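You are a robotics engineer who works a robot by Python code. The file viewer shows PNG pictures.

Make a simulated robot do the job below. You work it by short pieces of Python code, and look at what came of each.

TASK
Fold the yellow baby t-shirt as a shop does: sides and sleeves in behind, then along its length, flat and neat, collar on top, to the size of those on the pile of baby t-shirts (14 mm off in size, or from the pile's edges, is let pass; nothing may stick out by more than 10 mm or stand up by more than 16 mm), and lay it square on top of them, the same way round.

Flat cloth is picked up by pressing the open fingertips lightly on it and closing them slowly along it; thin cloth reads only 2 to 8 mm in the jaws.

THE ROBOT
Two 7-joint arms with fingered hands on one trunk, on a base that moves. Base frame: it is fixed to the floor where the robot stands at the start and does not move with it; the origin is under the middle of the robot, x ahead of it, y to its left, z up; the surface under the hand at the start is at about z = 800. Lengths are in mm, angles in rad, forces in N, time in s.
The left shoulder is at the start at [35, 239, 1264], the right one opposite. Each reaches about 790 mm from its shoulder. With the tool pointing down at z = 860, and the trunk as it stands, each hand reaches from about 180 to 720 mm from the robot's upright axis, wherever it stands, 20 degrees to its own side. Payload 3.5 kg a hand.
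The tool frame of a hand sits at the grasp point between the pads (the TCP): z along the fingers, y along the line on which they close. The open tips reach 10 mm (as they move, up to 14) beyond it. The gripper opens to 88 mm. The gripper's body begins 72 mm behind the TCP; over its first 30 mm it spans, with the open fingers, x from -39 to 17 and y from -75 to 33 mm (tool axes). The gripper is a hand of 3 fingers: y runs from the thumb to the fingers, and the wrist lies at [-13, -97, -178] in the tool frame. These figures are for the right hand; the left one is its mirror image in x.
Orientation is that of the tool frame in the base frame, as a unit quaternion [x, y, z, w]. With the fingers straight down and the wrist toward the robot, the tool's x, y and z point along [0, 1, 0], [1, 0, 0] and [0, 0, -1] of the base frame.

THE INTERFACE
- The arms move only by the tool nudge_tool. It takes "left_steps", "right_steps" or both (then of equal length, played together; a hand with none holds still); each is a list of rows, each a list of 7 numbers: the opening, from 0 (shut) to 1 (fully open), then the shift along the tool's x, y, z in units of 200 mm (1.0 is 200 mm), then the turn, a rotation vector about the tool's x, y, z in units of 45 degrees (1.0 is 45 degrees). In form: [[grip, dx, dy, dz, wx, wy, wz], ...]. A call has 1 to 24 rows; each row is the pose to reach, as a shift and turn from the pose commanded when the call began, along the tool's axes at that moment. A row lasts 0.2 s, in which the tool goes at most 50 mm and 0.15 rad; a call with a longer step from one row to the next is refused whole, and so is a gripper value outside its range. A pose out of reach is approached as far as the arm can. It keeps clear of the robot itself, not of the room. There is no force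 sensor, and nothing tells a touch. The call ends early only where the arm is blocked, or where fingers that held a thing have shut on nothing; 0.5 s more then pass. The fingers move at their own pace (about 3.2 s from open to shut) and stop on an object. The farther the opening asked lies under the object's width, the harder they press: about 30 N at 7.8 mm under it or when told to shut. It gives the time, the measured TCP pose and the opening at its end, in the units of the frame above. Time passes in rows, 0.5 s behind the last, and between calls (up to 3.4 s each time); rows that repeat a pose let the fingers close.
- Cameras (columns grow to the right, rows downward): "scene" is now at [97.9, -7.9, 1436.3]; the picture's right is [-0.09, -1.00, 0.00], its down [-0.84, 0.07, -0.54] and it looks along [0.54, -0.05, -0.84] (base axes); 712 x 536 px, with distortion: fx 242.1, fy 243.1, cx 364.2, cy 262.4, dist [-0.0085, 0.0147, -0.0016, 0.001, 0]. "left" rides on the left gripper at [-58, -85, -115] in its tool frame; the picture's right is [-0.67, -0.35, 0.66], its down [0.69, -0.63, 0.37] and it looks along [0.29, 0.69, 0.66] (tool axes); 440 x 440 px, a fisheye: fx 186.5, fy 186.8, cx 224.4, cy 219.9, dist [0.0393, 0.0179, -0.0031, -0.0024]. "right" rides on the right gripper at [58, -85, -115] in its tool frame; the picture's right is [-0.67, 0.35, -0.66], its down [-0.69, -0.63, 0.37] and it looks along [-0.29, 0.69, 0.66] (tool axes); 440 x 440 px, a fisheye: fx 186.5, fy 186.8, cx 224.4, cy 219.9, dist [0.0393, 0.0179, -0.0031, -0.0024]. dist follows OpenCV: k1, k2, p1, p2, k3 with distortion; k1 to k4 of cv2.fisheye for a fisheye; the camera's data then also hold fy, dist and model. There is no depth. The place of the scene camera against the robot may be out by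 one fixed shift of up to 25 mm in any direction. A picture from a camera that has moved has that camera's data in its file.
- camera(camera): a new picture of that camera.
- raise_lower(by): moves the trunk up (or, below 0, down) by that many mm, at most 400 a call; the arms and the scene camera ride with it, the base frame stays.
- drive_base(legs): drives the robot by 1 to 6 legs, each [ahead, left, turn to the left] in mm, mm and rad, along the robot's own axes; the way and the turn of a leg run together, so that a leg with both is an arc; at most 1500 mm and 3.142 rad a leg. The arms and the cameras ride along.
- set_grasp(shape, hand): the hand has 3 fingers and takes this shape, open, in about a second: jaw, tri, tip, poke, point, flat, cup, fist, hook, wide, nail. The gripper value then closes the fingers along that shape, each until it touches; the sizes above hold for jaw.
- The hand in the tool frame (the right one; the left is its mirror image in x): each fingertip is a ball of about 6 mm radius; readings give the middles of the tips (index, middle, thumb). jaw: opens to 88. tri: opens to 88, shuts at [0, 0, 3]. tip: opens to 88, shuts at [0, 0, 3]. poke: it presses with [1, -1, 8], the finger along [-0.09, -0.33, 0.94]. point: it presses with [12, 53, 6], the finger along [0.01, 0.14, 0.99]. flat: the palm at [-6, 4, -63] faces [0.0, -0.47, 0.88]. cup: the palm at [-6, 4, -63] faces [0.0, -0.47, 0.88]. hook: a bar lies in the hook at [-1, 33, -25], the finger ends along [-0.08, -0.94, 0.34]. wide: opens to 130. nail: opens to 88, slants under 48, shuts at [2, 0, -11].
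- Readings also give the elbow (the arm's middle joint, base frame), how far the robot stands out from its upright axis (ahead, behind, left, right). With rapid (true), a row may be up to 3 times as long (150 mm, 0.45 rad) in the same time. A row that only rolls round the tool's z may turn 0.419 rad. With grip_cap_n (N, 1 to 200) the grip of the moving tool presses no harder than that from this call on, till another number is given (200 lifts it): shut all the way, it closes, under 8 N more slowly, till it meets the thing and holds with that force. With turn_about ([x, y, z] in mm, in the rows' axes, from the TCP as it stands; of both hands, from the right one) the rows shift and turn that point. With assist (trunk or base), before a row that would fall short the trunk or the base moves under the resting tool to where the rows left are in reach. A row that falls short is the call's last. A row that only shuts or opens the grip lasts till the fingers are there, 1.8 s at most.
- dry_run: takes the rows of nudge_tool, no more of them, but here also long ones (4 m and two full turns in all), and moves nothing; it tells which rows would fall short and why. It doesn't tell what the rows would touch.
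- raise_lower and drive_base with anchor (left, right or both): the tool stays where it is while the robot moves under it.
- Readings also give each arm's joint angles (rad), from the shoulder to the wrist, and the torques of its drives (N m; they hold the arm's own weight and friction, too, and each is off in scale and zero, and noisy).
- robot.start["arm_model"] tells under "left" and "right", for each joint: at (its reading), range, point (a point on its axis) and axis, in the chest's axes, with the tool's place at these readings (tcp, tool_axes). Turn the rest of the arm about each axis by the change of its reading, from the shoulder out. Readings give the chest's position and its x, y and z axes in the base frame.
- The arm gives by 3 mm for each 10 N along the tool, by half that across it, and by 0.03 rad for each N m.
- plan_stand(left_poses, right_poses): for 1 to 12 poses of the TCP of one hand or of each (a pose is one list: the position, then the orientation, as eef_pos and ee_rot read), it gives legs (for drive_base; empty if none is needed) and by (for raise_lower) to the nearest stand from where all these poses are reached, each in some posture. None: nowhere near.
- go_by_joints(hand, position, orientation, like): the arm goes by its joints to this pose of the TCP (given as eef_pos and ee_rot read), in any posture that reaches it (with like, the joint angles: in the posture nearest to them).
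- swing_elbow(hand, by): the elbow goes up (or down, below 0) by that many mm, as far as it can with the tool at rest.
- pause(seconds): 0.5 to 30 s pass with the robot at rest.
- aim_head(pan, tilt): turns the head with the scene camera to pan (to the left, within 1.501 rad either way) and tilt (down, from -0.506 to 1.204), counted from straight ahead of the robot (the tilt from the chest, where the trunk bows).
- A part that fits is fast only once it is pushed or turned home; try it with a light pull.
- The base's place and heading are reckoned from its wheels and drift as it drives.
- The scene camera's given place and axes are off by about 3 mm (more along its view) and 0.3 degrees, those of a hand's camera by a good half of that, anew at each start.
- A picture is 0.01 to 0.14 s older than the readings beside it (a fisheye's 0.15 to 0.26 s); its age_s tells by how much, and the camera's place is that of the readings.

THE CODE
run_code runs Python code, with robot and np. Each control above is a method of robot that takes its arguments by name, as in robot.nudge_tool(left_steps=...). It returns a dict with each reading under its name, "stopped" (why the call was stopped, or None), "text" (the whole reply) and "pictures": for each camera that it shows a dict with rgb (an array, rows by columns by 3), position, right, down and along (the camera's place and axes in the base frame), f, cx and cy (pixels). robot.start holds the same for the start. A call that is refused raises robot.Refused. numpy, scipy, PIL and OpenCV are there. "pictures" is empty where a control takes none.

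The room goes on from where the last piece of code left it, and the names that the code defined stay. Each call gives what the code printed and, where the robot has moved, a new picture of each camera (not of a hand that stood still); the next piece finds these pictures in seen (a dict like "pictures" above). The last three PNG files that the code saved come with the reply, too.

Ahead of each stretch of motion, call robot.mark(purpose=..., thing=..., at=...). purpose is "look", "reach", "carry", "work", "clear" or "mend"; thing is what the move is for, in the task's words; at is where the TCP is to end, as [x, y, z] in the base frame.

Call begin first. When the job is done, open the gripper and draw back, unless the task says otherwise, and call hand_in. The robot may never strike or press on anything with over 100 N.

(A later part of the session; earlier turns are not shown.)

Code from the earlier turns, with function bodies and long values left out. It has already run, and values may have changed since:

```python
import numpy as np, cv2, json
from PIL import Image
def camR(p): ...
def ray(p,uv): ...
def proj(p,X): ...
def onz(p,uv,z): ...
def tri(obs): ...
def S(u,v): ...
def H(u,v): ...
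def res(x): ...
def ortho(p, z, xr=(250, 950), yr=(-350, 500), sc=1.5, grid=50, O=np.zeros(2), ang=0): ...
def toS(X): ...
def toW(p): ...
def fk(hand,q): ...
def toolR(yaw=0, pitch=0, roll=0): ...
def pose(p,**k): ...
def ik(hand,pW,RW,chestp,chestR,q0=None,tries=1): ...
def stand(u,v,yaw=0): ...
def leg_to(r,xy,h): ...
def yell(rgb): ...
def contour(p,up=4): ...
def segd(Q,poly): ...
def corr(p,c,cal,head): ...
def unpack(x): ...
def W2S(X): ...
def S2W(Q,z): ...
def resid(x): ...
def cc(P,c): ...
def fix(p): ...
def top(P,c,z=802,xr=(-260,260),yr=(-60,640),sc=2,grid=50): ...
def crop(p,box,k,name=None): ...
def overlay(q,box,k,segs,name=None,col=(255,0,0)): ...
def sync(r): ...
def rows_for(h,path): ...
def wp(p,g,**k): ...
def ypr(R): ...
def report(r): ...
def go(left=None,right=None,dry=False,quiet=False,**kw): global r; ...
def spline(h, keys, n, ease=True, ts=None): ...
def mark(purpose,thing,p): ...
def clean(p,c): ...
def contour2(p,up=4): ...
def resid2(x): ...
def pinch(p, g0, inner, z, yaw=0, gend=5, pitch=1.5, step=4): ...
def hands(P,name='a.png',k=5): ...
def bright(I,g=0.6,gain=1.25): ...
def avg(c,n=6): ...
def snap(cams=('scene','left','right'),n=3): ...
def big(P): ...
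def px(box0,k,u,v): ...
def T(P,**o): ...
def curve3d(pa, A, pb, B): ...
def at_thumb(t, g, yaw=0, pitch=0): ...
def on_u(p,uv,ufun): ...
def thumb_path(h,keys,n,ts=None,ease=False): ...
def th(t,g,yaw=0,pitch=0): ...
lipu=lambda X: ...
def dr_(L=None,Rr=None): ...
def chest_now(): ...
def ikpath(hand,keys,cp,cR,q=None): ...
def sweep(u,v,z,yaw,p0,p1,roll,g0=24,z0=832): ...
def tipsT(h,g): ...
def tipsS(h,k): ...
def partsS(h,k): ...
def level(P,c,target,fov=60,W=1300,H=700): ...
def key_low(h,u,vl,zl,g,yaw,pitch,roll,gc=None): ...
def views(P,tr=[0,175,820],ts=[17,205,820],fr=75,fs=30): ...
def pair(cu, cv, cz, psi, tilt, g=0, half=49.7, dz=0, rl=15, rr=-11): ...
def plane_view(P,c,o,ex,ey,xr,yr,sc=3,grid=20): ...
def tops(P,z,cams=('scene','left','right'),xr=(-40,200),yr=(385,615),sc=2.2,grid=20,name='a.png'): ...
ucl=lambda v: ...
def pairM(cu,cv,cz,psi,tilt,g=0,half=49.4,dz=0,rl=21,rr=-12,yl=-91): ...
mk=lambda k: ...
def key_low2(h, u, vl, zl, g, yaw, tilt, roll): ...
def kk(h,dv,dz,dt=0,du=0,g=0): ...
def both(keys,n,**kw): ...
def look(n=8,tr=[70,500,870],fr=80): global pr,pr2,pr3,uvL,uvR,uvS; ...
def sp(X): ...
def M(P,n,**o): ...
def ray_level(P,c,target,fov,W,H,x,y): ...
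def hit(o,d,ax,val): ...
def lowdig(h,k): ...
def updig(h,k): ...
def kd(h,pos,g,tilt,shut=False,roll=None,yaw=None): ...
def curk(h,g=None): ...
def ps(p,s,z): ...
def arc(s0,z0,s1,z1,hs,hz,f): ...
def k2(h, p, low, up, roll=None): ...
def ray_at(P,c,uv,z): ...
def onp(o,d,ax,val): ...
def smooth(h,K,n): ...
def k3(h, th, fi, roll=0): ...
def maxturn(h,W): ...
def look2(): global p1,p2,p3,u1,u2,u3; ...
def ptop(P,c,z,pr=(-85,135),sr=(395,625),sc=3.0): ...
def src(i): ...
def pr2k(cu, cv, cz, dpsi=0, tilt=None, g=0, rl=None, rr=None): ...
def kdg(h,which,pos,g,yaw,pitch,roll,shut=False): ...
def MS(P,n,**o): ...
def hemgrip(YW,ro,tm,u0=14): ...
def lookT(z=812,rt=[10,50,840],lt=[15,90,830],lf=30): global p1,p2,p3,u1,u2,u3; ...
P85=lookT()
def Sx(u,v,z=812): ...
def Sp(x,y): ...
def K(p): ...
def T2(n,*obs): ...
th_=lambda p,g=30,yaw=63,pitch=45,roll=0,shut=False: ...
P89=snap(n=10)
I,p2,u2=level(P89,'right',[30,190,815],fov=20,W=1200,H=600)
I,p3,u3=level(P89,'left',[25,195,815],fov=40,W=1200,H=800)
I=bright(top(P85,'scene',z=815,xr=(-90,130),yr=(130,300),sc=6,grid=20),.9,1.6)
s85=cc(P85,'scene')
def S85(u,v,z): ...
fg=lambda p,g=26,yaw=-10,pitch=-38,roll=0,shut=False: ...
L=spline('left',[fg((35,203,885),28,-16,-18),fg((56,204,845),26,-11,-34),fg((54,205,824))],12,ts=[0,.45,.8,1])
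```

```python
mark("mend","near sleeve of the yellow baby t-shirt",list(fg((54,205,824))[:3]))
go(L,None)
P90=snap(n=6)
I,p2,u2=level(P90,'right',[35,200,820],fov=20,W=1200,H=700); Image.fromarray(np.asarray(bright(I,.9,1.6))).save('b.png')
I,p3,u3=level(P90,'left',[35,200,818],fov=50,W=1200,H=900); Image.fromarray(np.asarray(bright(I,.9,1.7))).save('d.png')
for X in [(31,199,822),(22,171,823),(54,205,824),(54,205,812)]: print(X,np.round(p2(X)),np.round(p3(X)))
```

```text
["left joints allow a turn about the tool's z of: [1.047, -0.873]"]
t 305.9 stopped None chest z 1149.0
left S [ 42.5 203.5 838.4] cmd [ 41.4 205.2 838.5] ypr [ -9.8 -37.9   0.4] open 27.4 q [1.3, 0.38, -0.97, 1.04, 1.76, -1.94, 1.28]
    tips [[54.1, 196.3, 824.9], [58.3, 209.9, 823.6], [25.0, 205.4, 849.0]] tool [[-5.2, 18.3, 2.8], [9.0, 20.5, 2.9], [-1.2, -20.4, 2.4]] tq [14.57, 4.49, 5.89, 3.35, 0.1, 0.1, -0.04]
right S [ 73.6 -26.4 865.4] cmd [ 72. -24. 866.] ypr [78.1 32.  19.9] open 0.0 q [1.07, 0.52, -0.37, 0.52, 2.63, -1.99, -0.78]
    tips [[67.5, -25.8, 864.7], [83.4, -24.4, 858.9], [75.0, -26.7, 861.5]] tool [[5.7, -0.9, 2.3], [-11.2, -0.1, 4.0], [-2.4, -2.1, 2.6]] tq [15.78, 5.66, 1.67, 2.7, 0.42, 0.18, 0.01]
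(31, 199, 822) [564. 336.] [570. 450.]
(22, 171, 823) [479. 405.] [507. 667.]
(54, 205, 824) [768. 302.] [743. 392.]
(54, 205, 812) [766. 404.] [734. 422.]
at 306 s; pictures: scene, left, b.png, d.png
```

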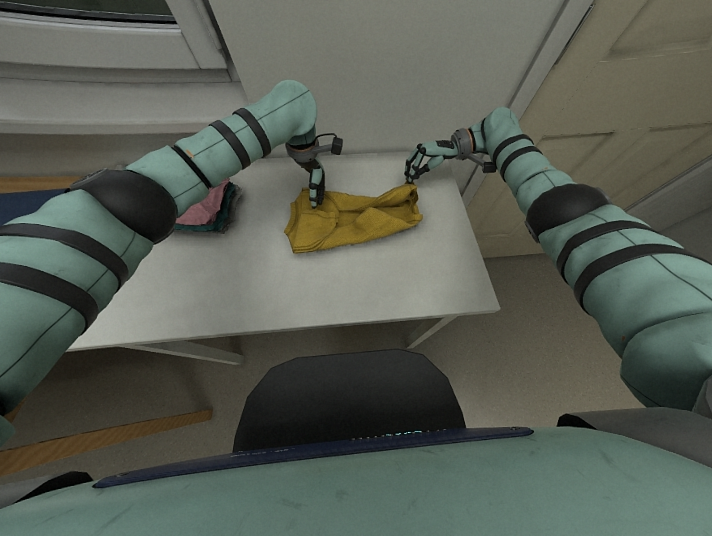

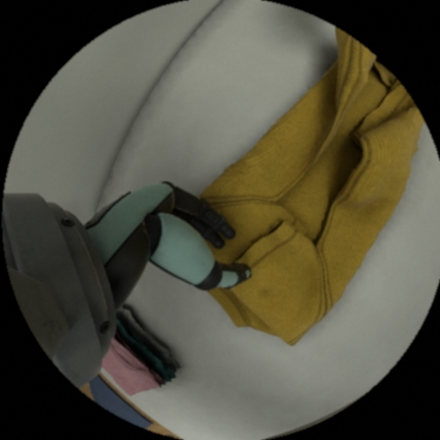

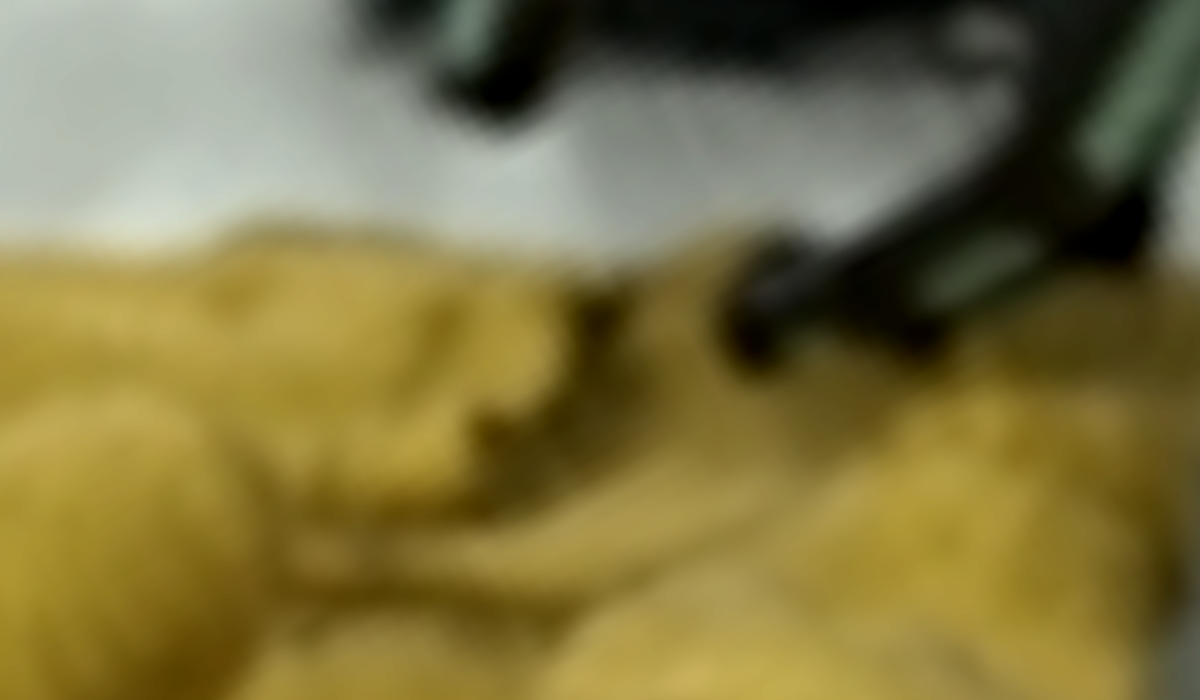

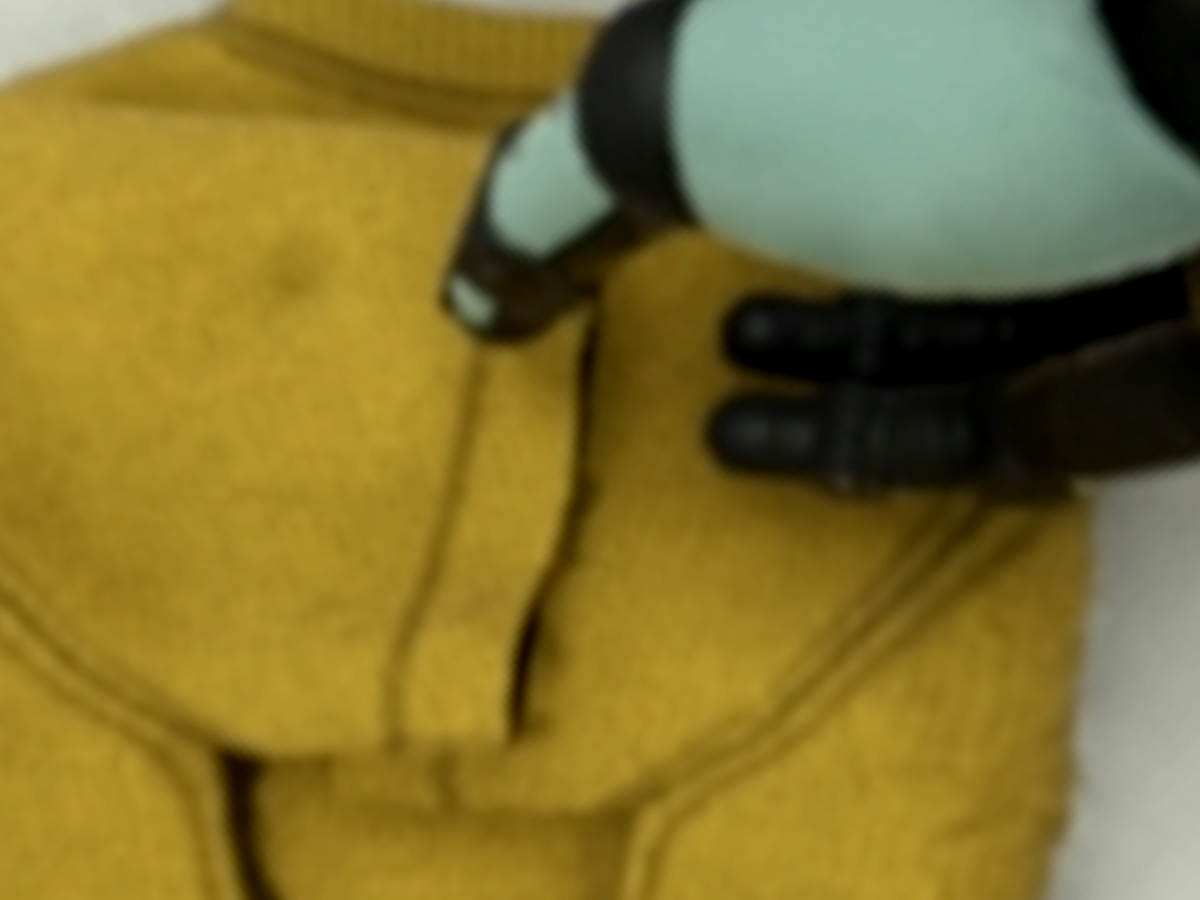

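```python
L=spline('left',[fg((47,207,818.5),26,-8,-35),fg((36,208,816.5),26,-8,-35),fg((24,210,817),26,-8,-36),fg((17,211,819),24,-8,-37)],9,ease=False)
t=dr_(L,None); print(t)
if t.startswith('every row'):
    go(L,None)
    P91=snap(n=4)
    I,p2,u2=level(P91,'right',[25,200,820],fov=20,W=1200,H=700); Image.fromarray(np.asarray(bright(I,.9,1.6))).save('b.png')
    I,p3,u3=level(P91,'left',[25,200,818],fov=50,W=1200,H=900); Image.fromarray(np.asarray(bright(I,.9,1.7))).save('d.png')
```

```text
every row is in reach
["left joints allow a turn about the tool's z of: [1.396, -1.222]"]
t 308.2 stopped None chest z 1149.0
left S [  5.8 209.3 832.5] cmd [  5.  210.7 832.7] ypr [ -7.7 -36.8   0.3] open 23.4 q [1.22, 0.49, -1.01, 1.31, 1.77, -1.95, 1.48]
    tips [[14.8, 202.3, 822.5], [18.9, 217.2, 821.3], [-5.3, 209.4, 839.6]] tool [[-5.8, 13.9, 2.0], [9.6, 16.3, 1.8], [-1.4, -13.0, 0.9]] tq [13.98, 3.59, 6.55, 2.69, 0.18, -0.01, -0.08]
right S [ 73.6 -26.3 865.5] cmd [ 72. -24. 866.] ypr [78.1 32.  19.9] open 0.0 q [1.07, 0.52, -0.37, 0.52, 2.63, -1.99, -0.79]
    tips [[67.4, -25.6, 864.8], [83.4, -24.3, 859.0], [74.9, -26.6, 861.6]] tool [[5.7, -0.9, 2.3], [-11.2, -0.1, 4.0], [-2.4, -2.1, 2.6]] tq [15.87, 6.24, 1.55, 2.92, 0.44, 0.2, -0.01]
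at 308 s; pictures: scene, left, b.png, d.png
```

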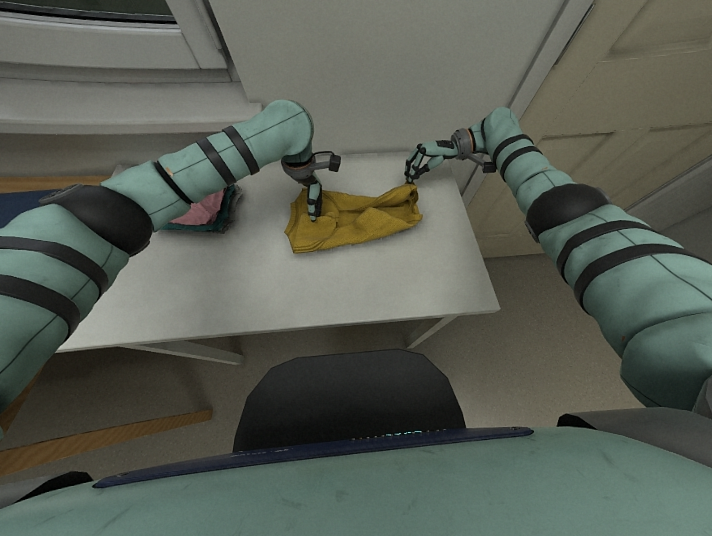

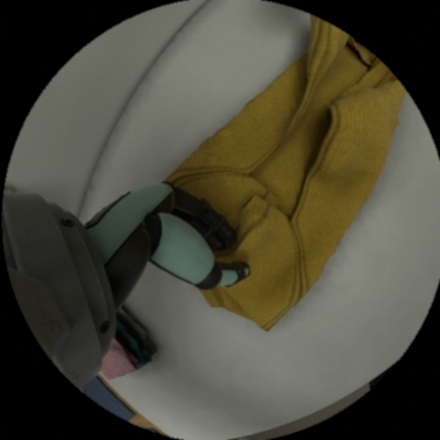

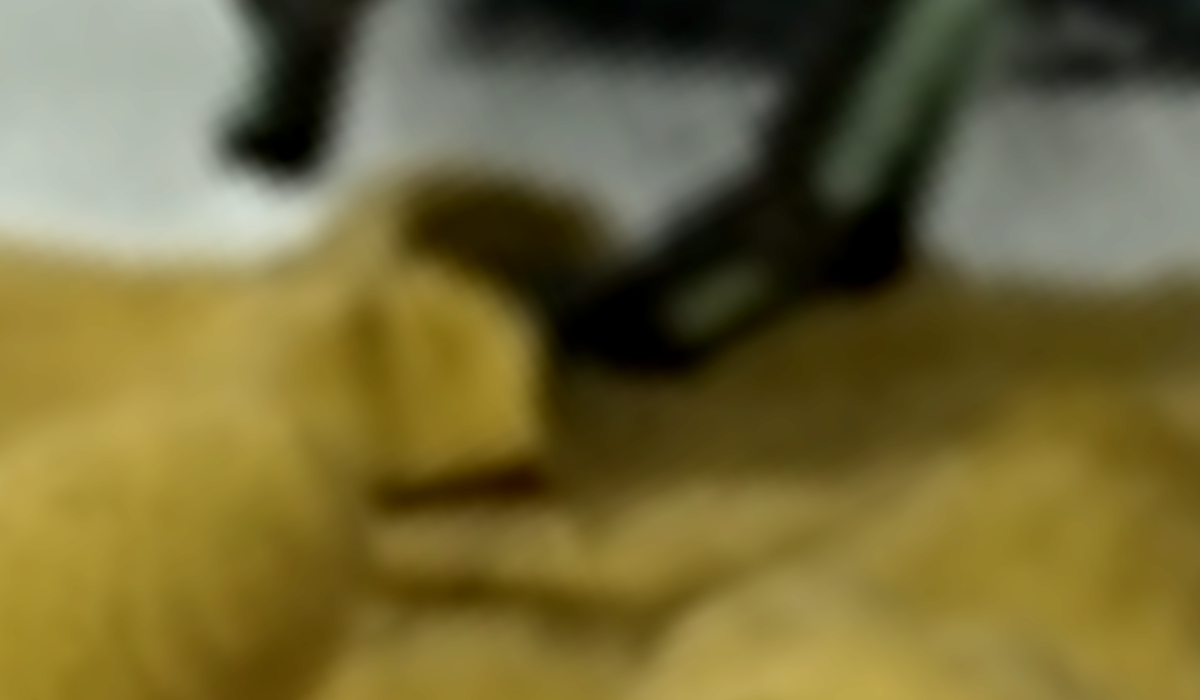

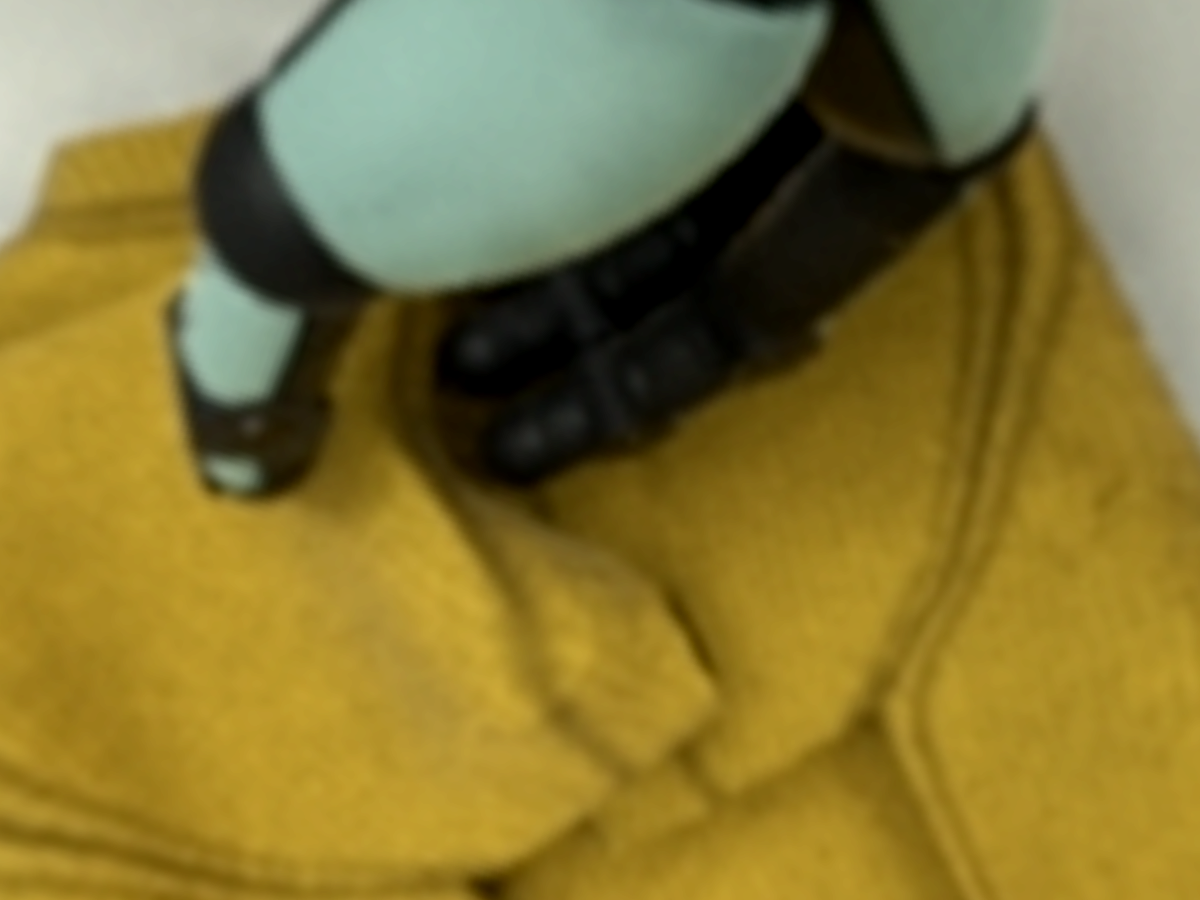

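```python
ks=[fg((17,211,819.5),25,-8,-30),fg((17,211,819.5),26,-8,-23),fg((16,211,819.5),26,-8,-16),fg((15,211,820),24,-8,-12),fg((13,211,820.5),20,-8,-11),fg((11,211,821),16,-8,-11),fg((10,211,821.5),12,-8,-11)]+[fg((9,211,822),5,-8,-11,shut=True)]*4
L=[mk(k) for k in ks]
t=dr_(L,None); print(t,maxturn('left',L))
if t.startswith('every row'):
    go(L,None,grip_cap_n=12)
    P92=snap(n=4)
    I,p2,u2=level(P92,'right',[15,200,825],fov=20,W=1200,H=700); Image.fromarray(np.asarray(bright(I,.9,1.6))).save('b.png')
    I,p3,u3=level(P92,'left',[10,200,820],fov=50,W=1200,H=900); Image.fromarray(np.asarray(bright(I,.9,1.7))).save('d.png')
```

```text
every row is in reach 0.12217304763960317
["left joints allow a turn about the tool's z of: [2.443, -1.745]"]
t 311.4 stopped None chest z 1148.9
left S [  1.8 208.8 827.2] cmd [  1.5 210.  827.3] ypr [ -7.8 -11.    0. ] open 0.0 q [1.04, 0.61, -1.01, 1.77, 1.22, -1.76, 1.64]
    tips [[3.6, 202.6, 822.6], [4.3, 217.4, 822.3], [-6.8, 210.2, 824.8]] tool [[-5.9, 3.5, 4.0], [8.9, 2.2, 4.6], [0.2, -8.1, 4.0]] tq [11.67, 3.75, 6.64, 3.52, -0.13, 0.01, -0.02]
right S [ 73.4 -26.1 865.5] cmd [ 72. -24. 866.] ypr [78.1 32.  19.9] open 0.0 q [1.07, 0.52, -0.37, 0.52, 2.63, -1.99, -0.78]
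    tips [[67.3, -25.5, 864.8], [83.2, -24.1, 859.0], [74.7, -26.4, 861.6]] tool [[5.7, -0.9, 2.3], [-11.2, -0.1, 4.0], [-2.4, -2.1, 2.6]] tq [15.78, 5.92, 1.69, 3.08, 0.41, 0.22, 0.02]
at 311 s; pictures: scene, left, b.png, d.png
```

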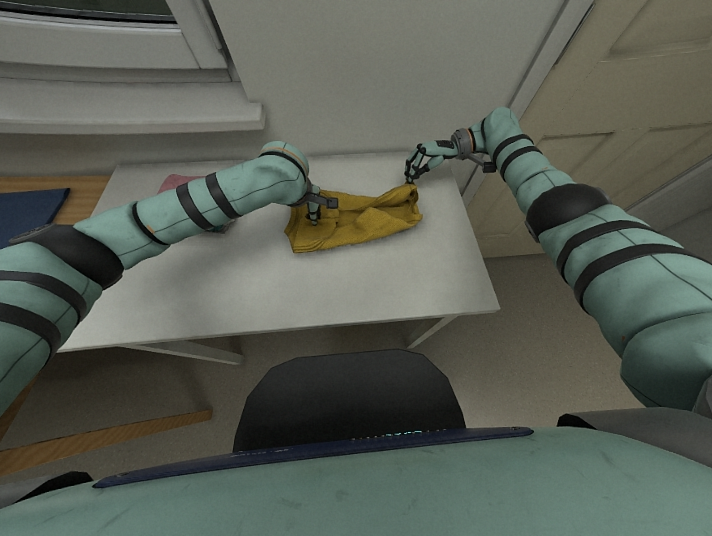

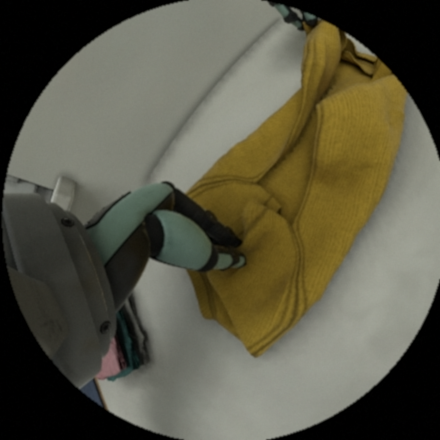

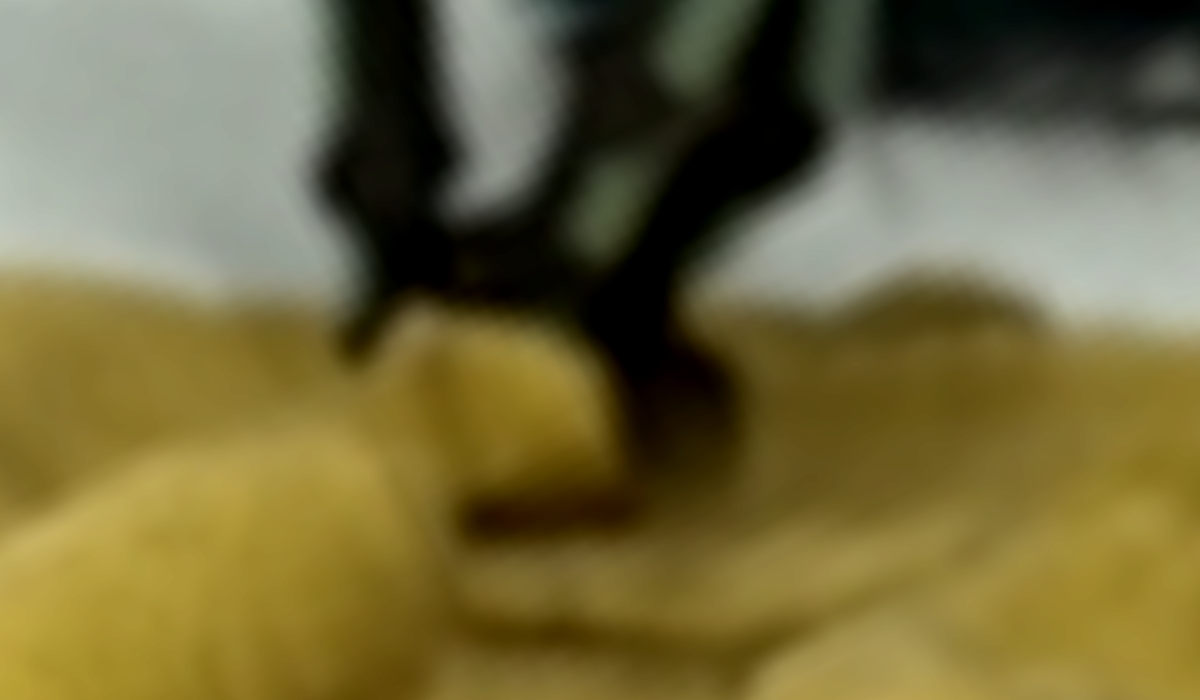

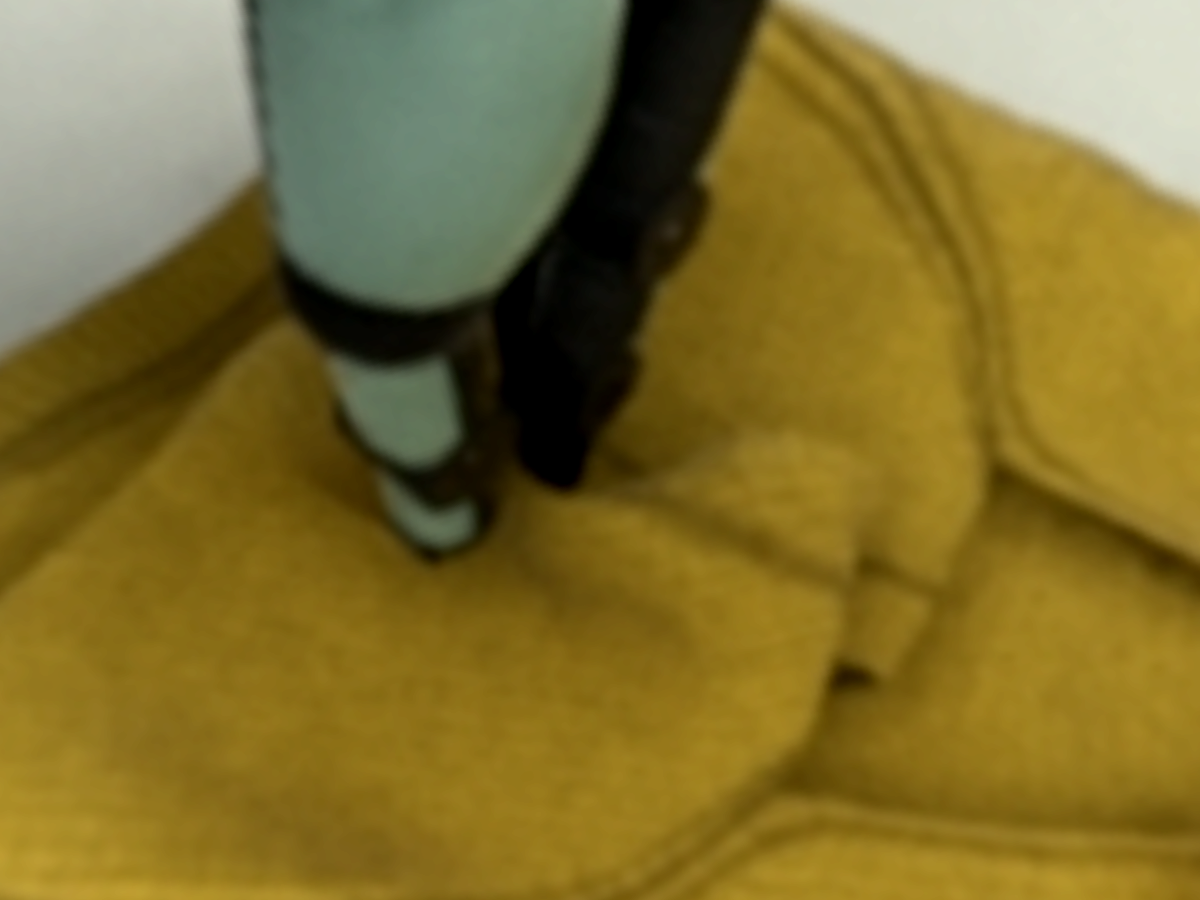

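```python
L=spline('left',[(-2,211,845,0,-8,-9),(-25,213,872,0,-7,-4),(-55,214,884,0,-7,2)],9)
t=dr_(L,None); print(t)
if t.startswith('every row'):
    go(L,None)
    P93=lookT(rt=[-10,100,835],lt=[-10,170,828],lf=80)
```

```text
every row is in reach
["left joints allow a turn about the tool's z of: [5.585, -0.524]"]
t 314.4 stopped None chest z 1148.9
left S [-55.3 211.9 883.3] cmd [-55. 214. 884.] ypr [-7.   2.1 -0.3] open 0.0 q [1.0, 0.71, -1.03, 2.2, 1.13, -2.01, 2.0]
    tips [[-51.3, 206.3, 879.4], [-52.2, 221.8, 881.2], [-60.6, 212.5, 879.5]] tool [[-5.0, 4.5, 4.1], [10.3, 1.7, 2.1], [0.0, -5.5, 3.6]] tq [9.79, 3.2, 6.39, 3.43, -0.34, -0.14, 0.0]
right S [ 73.4 -26.  865.6] cmd [ 72. -24. 866.] ypr [78.1 32.  19.9] open 0.0 q [1.07, 0.52, -0.37, 0.52, 2.63, -1.99, -0.79]
    tips [[67.2, -25.3, 864.9], [83.1, -24.0, 859.1], [74.7, -26.3, 861.7]] tool [[5.7, -0.9, 2.3], [-11.2, -0.1, 4.0], [-2.4, -2.1, 2.6]] tq [15.75, 6.1, 1.56, 3.1, 0.41, 0.22, 0.03]
at 315 s; pictures: scene, left, a.png, b.png, d.png
```

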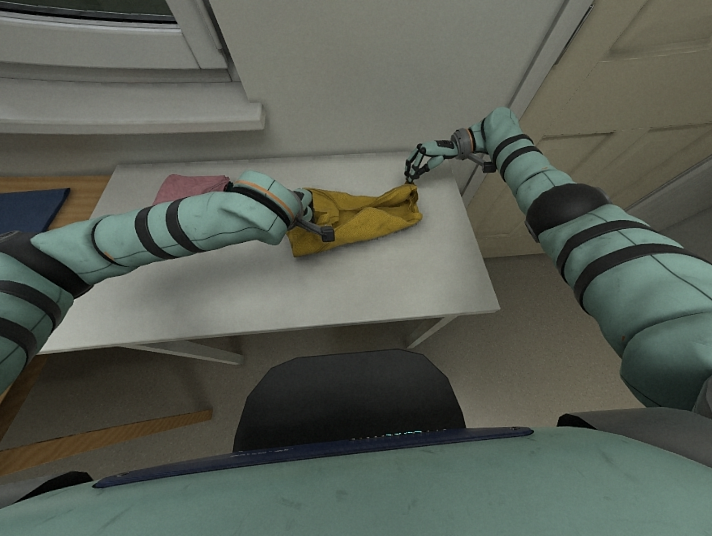

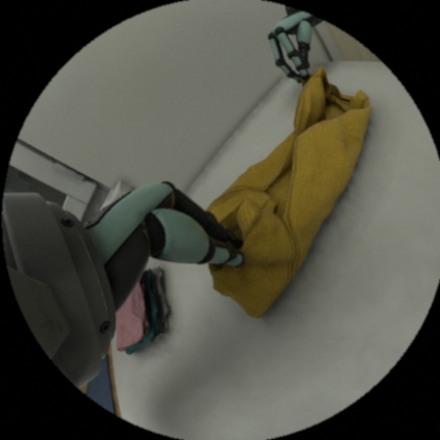

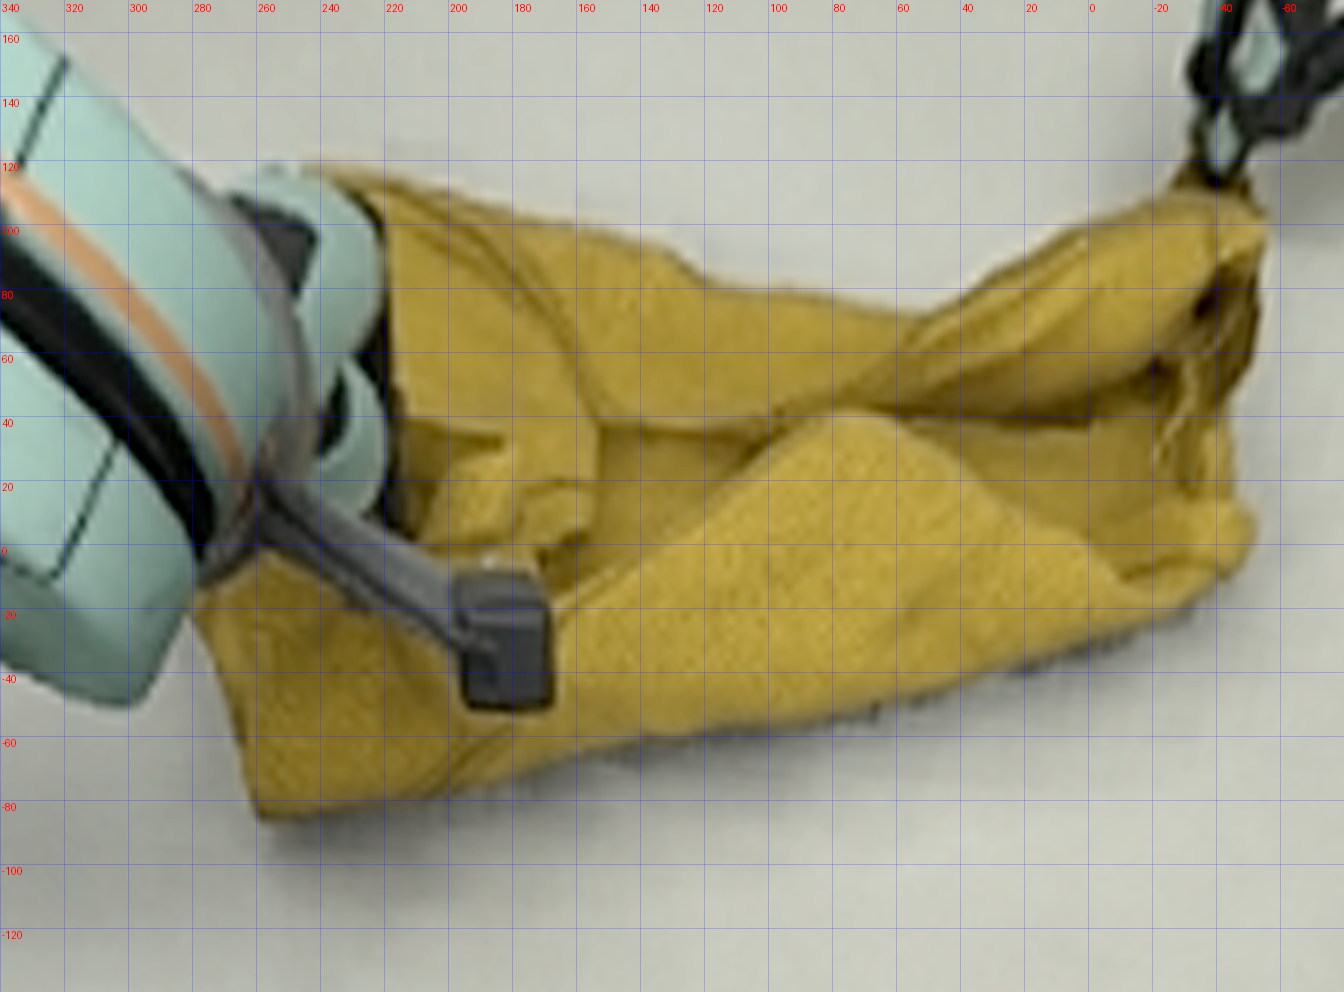

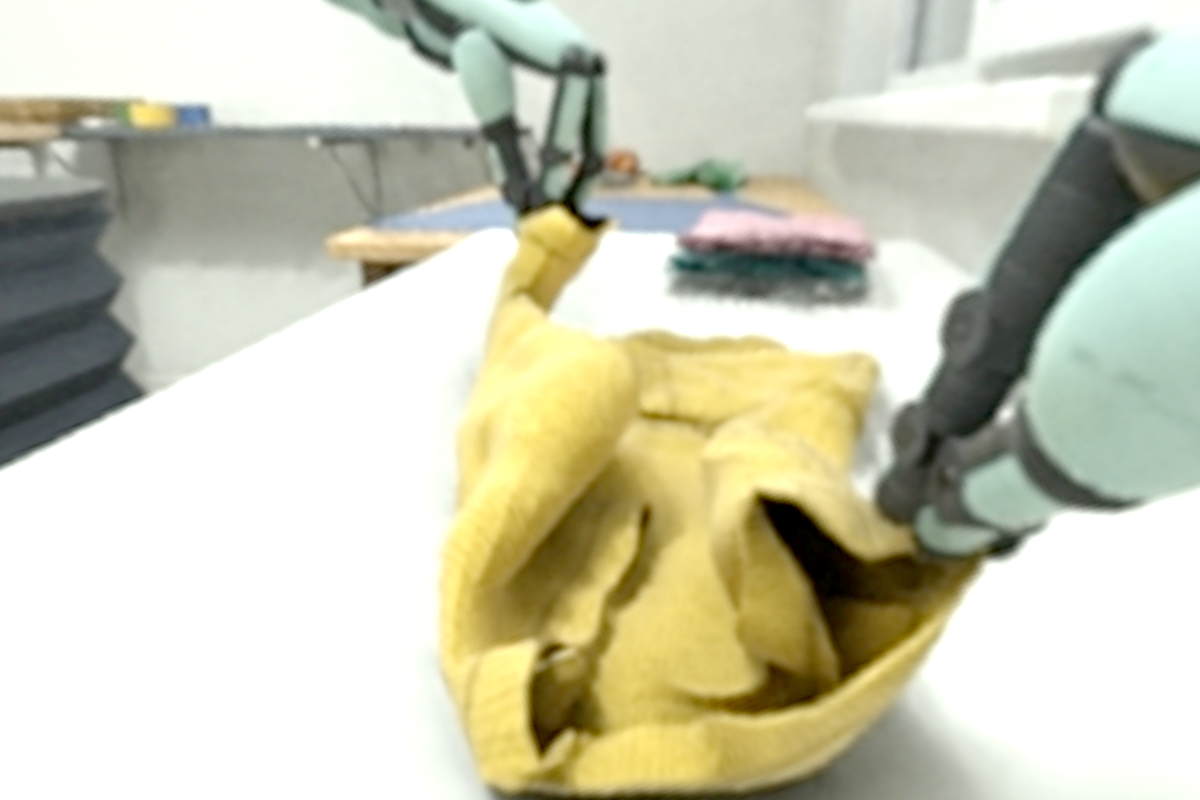

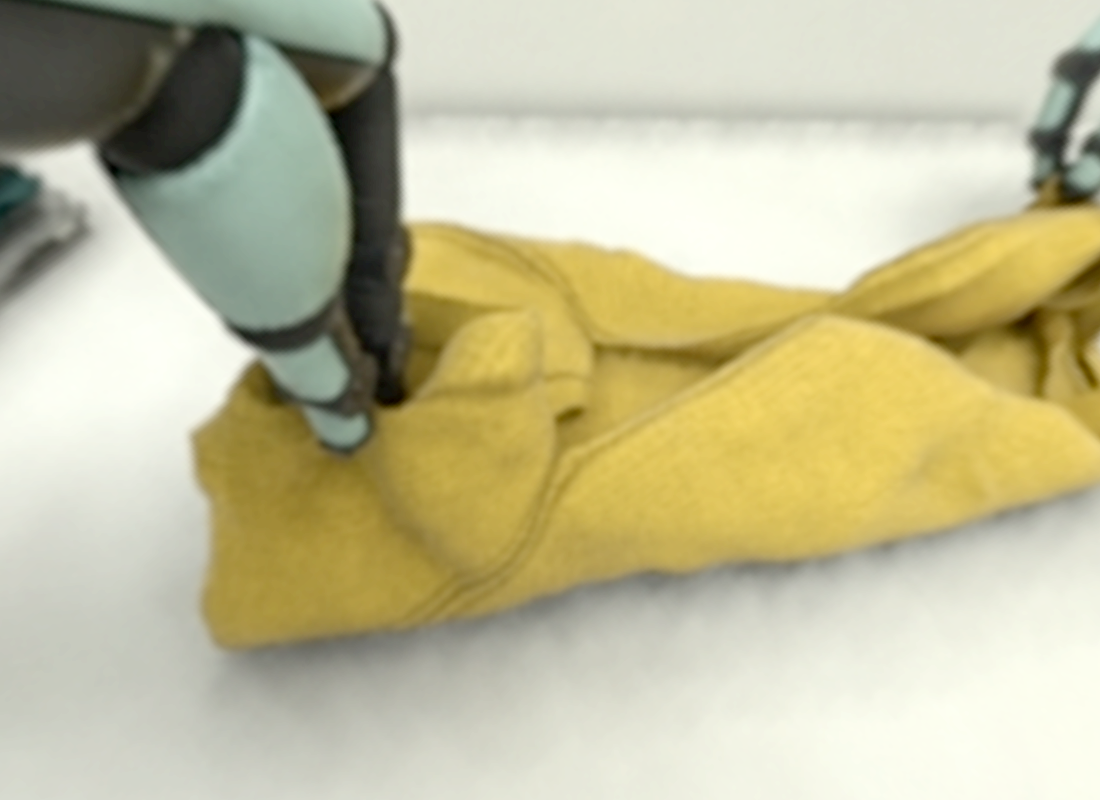

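```python
L=spline('left',[(-88,211,897,0,-7,6),(-130,203,882,0,-7,9),(-158,196,848,0,-7,10),(-167,193,826,0,-7,8)],13)
t=dr_(L,None); print(t,partsS('left',(-167,193,826,0,-7,8,0)))
if t.startswith('every row'):
    go(L,None)
    P94=lookT(rt=[-20,60,830],lt=[-60,130,818],lf=90)
    Image.fromarray(np.asarray(bright(top(P94,'scene',z=808,xr=(-210,150),yr=(-90,330),sc=2.8,grid=20),.7,1.3))).save('a.png')
```

```text
every row is in reach {'cam': array([-273.,  148.,  928.]), 'c1': array([-253.,  186.,  887.]), 'c2': array([-246.,  242.,  887.]), 'c3': array([-147.,  173.,  902.]), 'wrist': array([-285.,  221.,  989.])}
["left joints allow a turn about the tool's z of: [2.793, -0.873]"]
t 317.6 stopped None chest z 1149.0
left S [-166.5  191.4  825.5] cmd [-167.  193.  826.] ypr [-7.  8.  0.] open 0.0 q [0.82, 0.58, -1.36, 2.38, 0.82, -2.31, 2.36]
    tips [[-162.1, 185.8, 822.1], [-163.3, 201.4, 823.7], [-171.4, 192.0, 821.2]] tool [[-5.0, 4.5, 4.1], [10.3, 1.7, 2.1], [0.0, -5.5, 3.6]] tq [7.58, 1.79, 5.16, 4.32, -0.25, -0.22, -0.06]
right S [ 73.1 -26.  865.7] cmd [ 72. -24. 866.] ypr [78.1 32.  19.9] open 0.0 q [1.08, 0.52, -0.37, 0.52, 2.63, -1.99, -0.79]
    tips [[67.0, -25.4, 865.0], [82.9, -24.0, 859.2], [74.5, -26.3, 861.8]] tool [[5.7, -0.9, 2.3], [-11.2, -0.1, 4.0], [-2.4, -2.1, 2.6]] tq [15.99, 5.87, 1.6, 2.8, 0.4, 0.16, 0.02]
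at 318 s; pictures: scene, left, b.png, d.png, a.png
```

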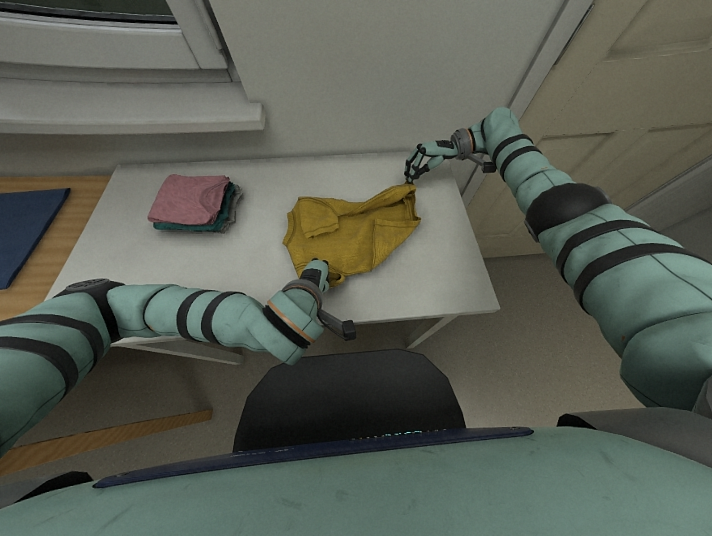

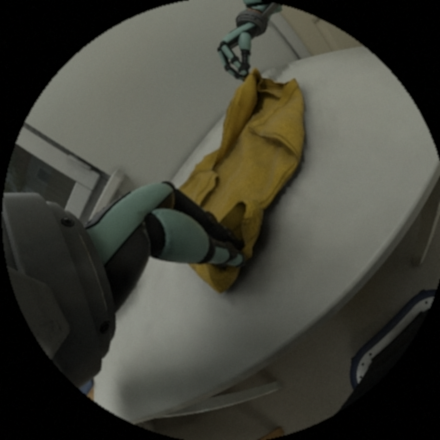

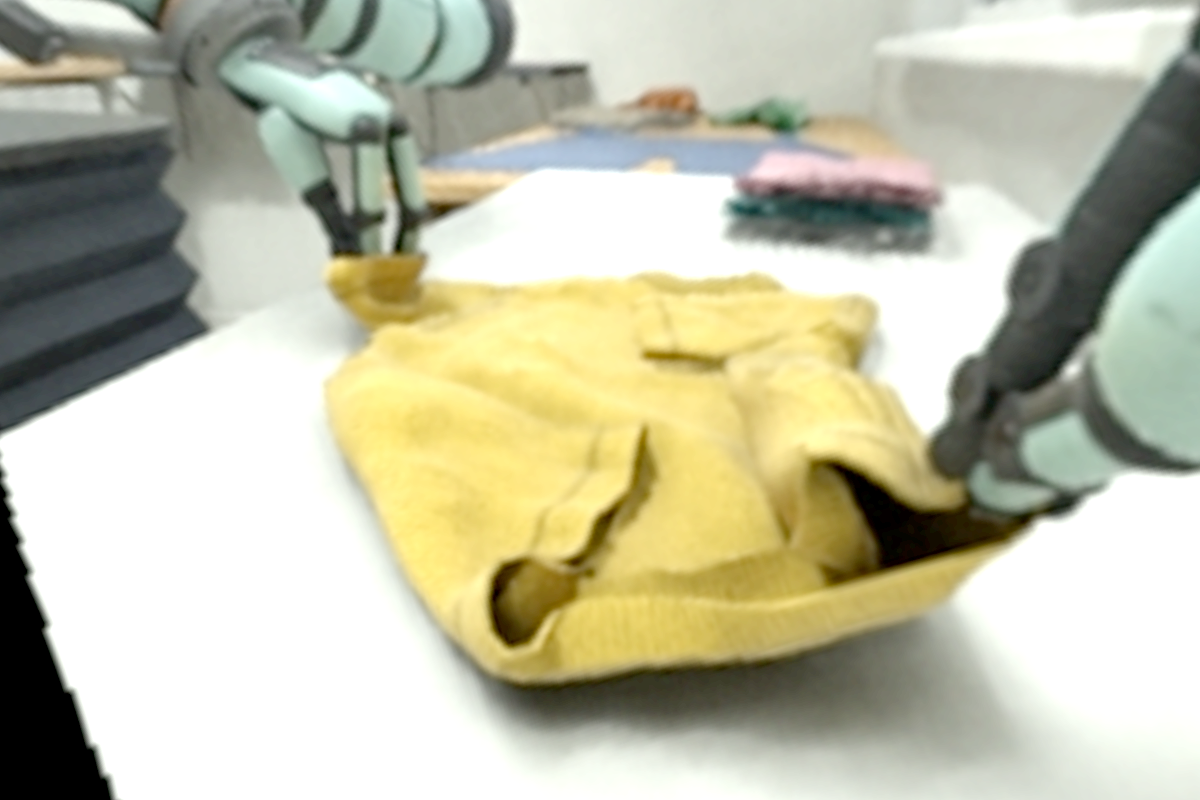

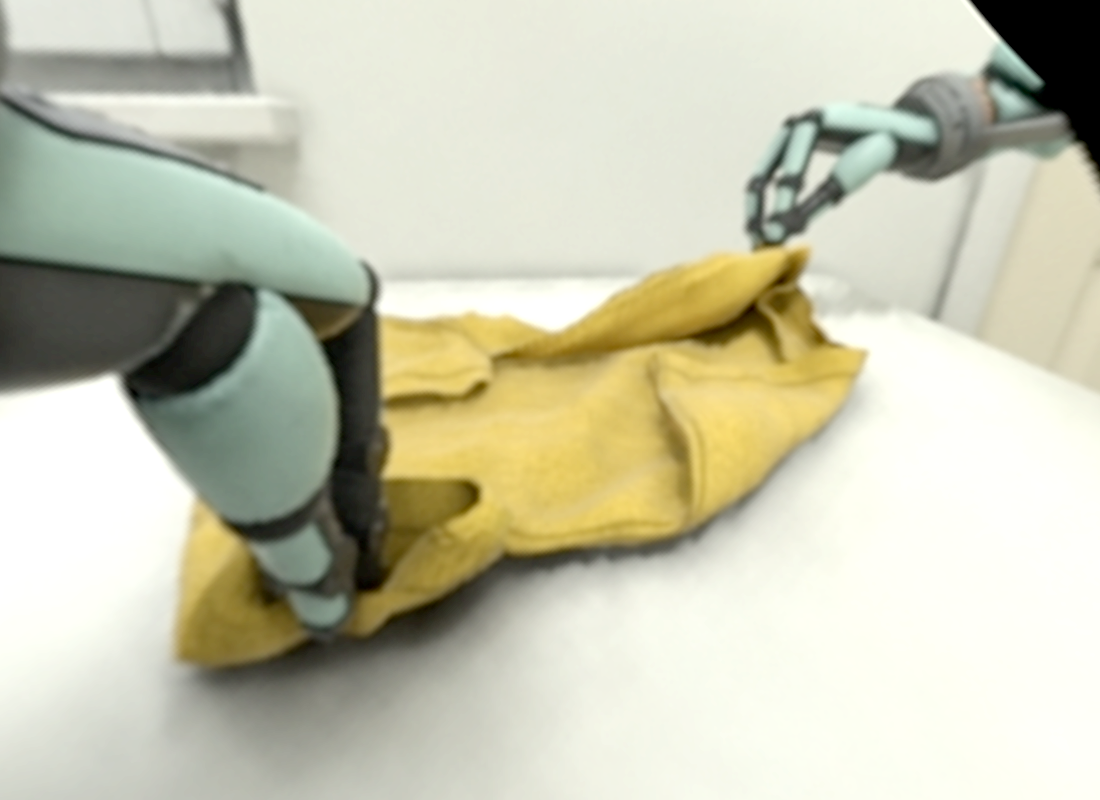

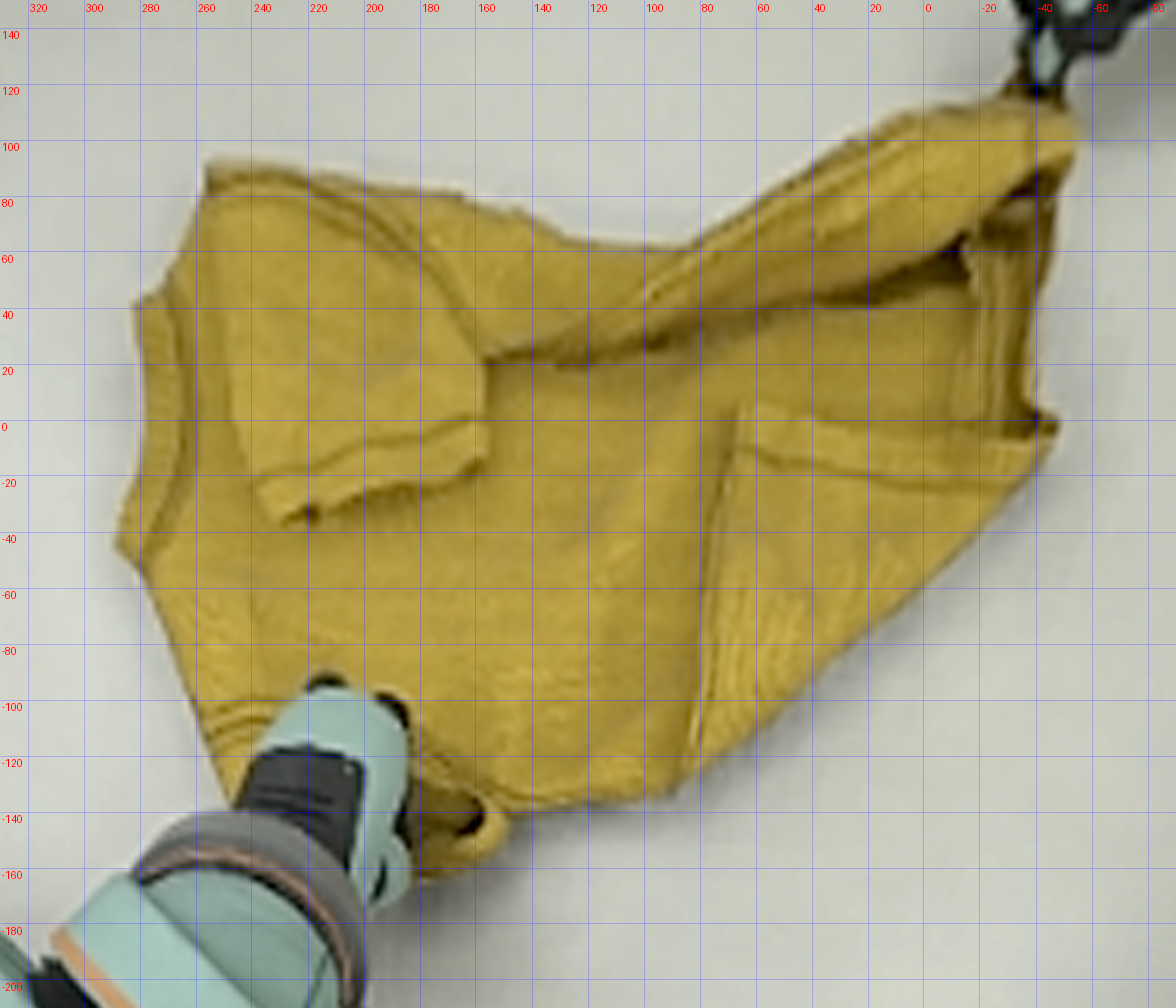

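```python
Rr=spline('right',[(72,-44,854,0,82,36,12),(64,-60,836,0,86,42,3)],8)
t=dr_(None,Rr); print(t)
def lookH(rt=[20,-30,820],lt=[0,30,818],lf=60,rf=75,z=808):
    global u2,u3,p2,p3
    P=snap(n=5)
    Image.fromarray(np.asarray(bright(top(P,'scene',z=z,xr=(-210,150),yr=(-110,330),sc=2.8,grid=20),.7,1.3))).save('a.png')
    I,p2,u2=level(P,'right',rt,fov=rf,W=1200,H=700); Image.fromarray(np.asarray(bright(I,.8,1.4))).save('b.png')
    I,p3,u3=level(P,'left',lt,fov=lf,W=1200,H=700); Image.fromarray(np.asarray(bright(I,.8,1.4))).save('d.png')
    return P
if t.startswith('every row'):
    mark("mend","far hem corner of the yellow baby t-shirt",[56,-64,822])
    go(None,Rr)
    P95=lookH()
```

```text
every row is in reach
["right joints allow a turn about the tool's z of: [3.316, 0.0]"]
t 320.3 stopped None chest z 1149.4
left S [-166.4  191.3  825.7] cmd [-167.  193.  826.] ypr [-7.  8.  0.] open 0.0 q [0.82, 0.58, -1.36, 2.38, 0.82, -2.31, 2.36]
    tips [[-162.0, 185.7, 822.3], [-163.2, 201.2, 823.9], [-171.3, 191.9, 821.4]] tool [[-5.0, 4.5, 4.1], [10.3, 1.7, 2.1], [0.0, -5.5, 3.6]] tq [7.1, 2.03, 4.95, 4.66, -0.33, -0.21, -0.02]
right S [ 64.1 -61.6 836. ] cmd [ 64. -60. 836.] ypr [85.6 41.8  3.3] open 0.0 q [0.92, 0.51, -0.11, 0.55, 2.57, -2.04, -1.07]
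    tips [[58.4, -60.5, 833.9], [75.3, -59.5, 832.5], [66.4, -61.6, 832.6]] tool [[5.7, -0.9, 2.3], [-11.2, -0.1, 4.0], [-2.4, -2.1, 2.6]] tq [14.23, 6.79, 1.3, 3.21, 0.44, 0.07, -0.02]
at 320 s; pictures: scene, right, a.png, b.png, d.png
```

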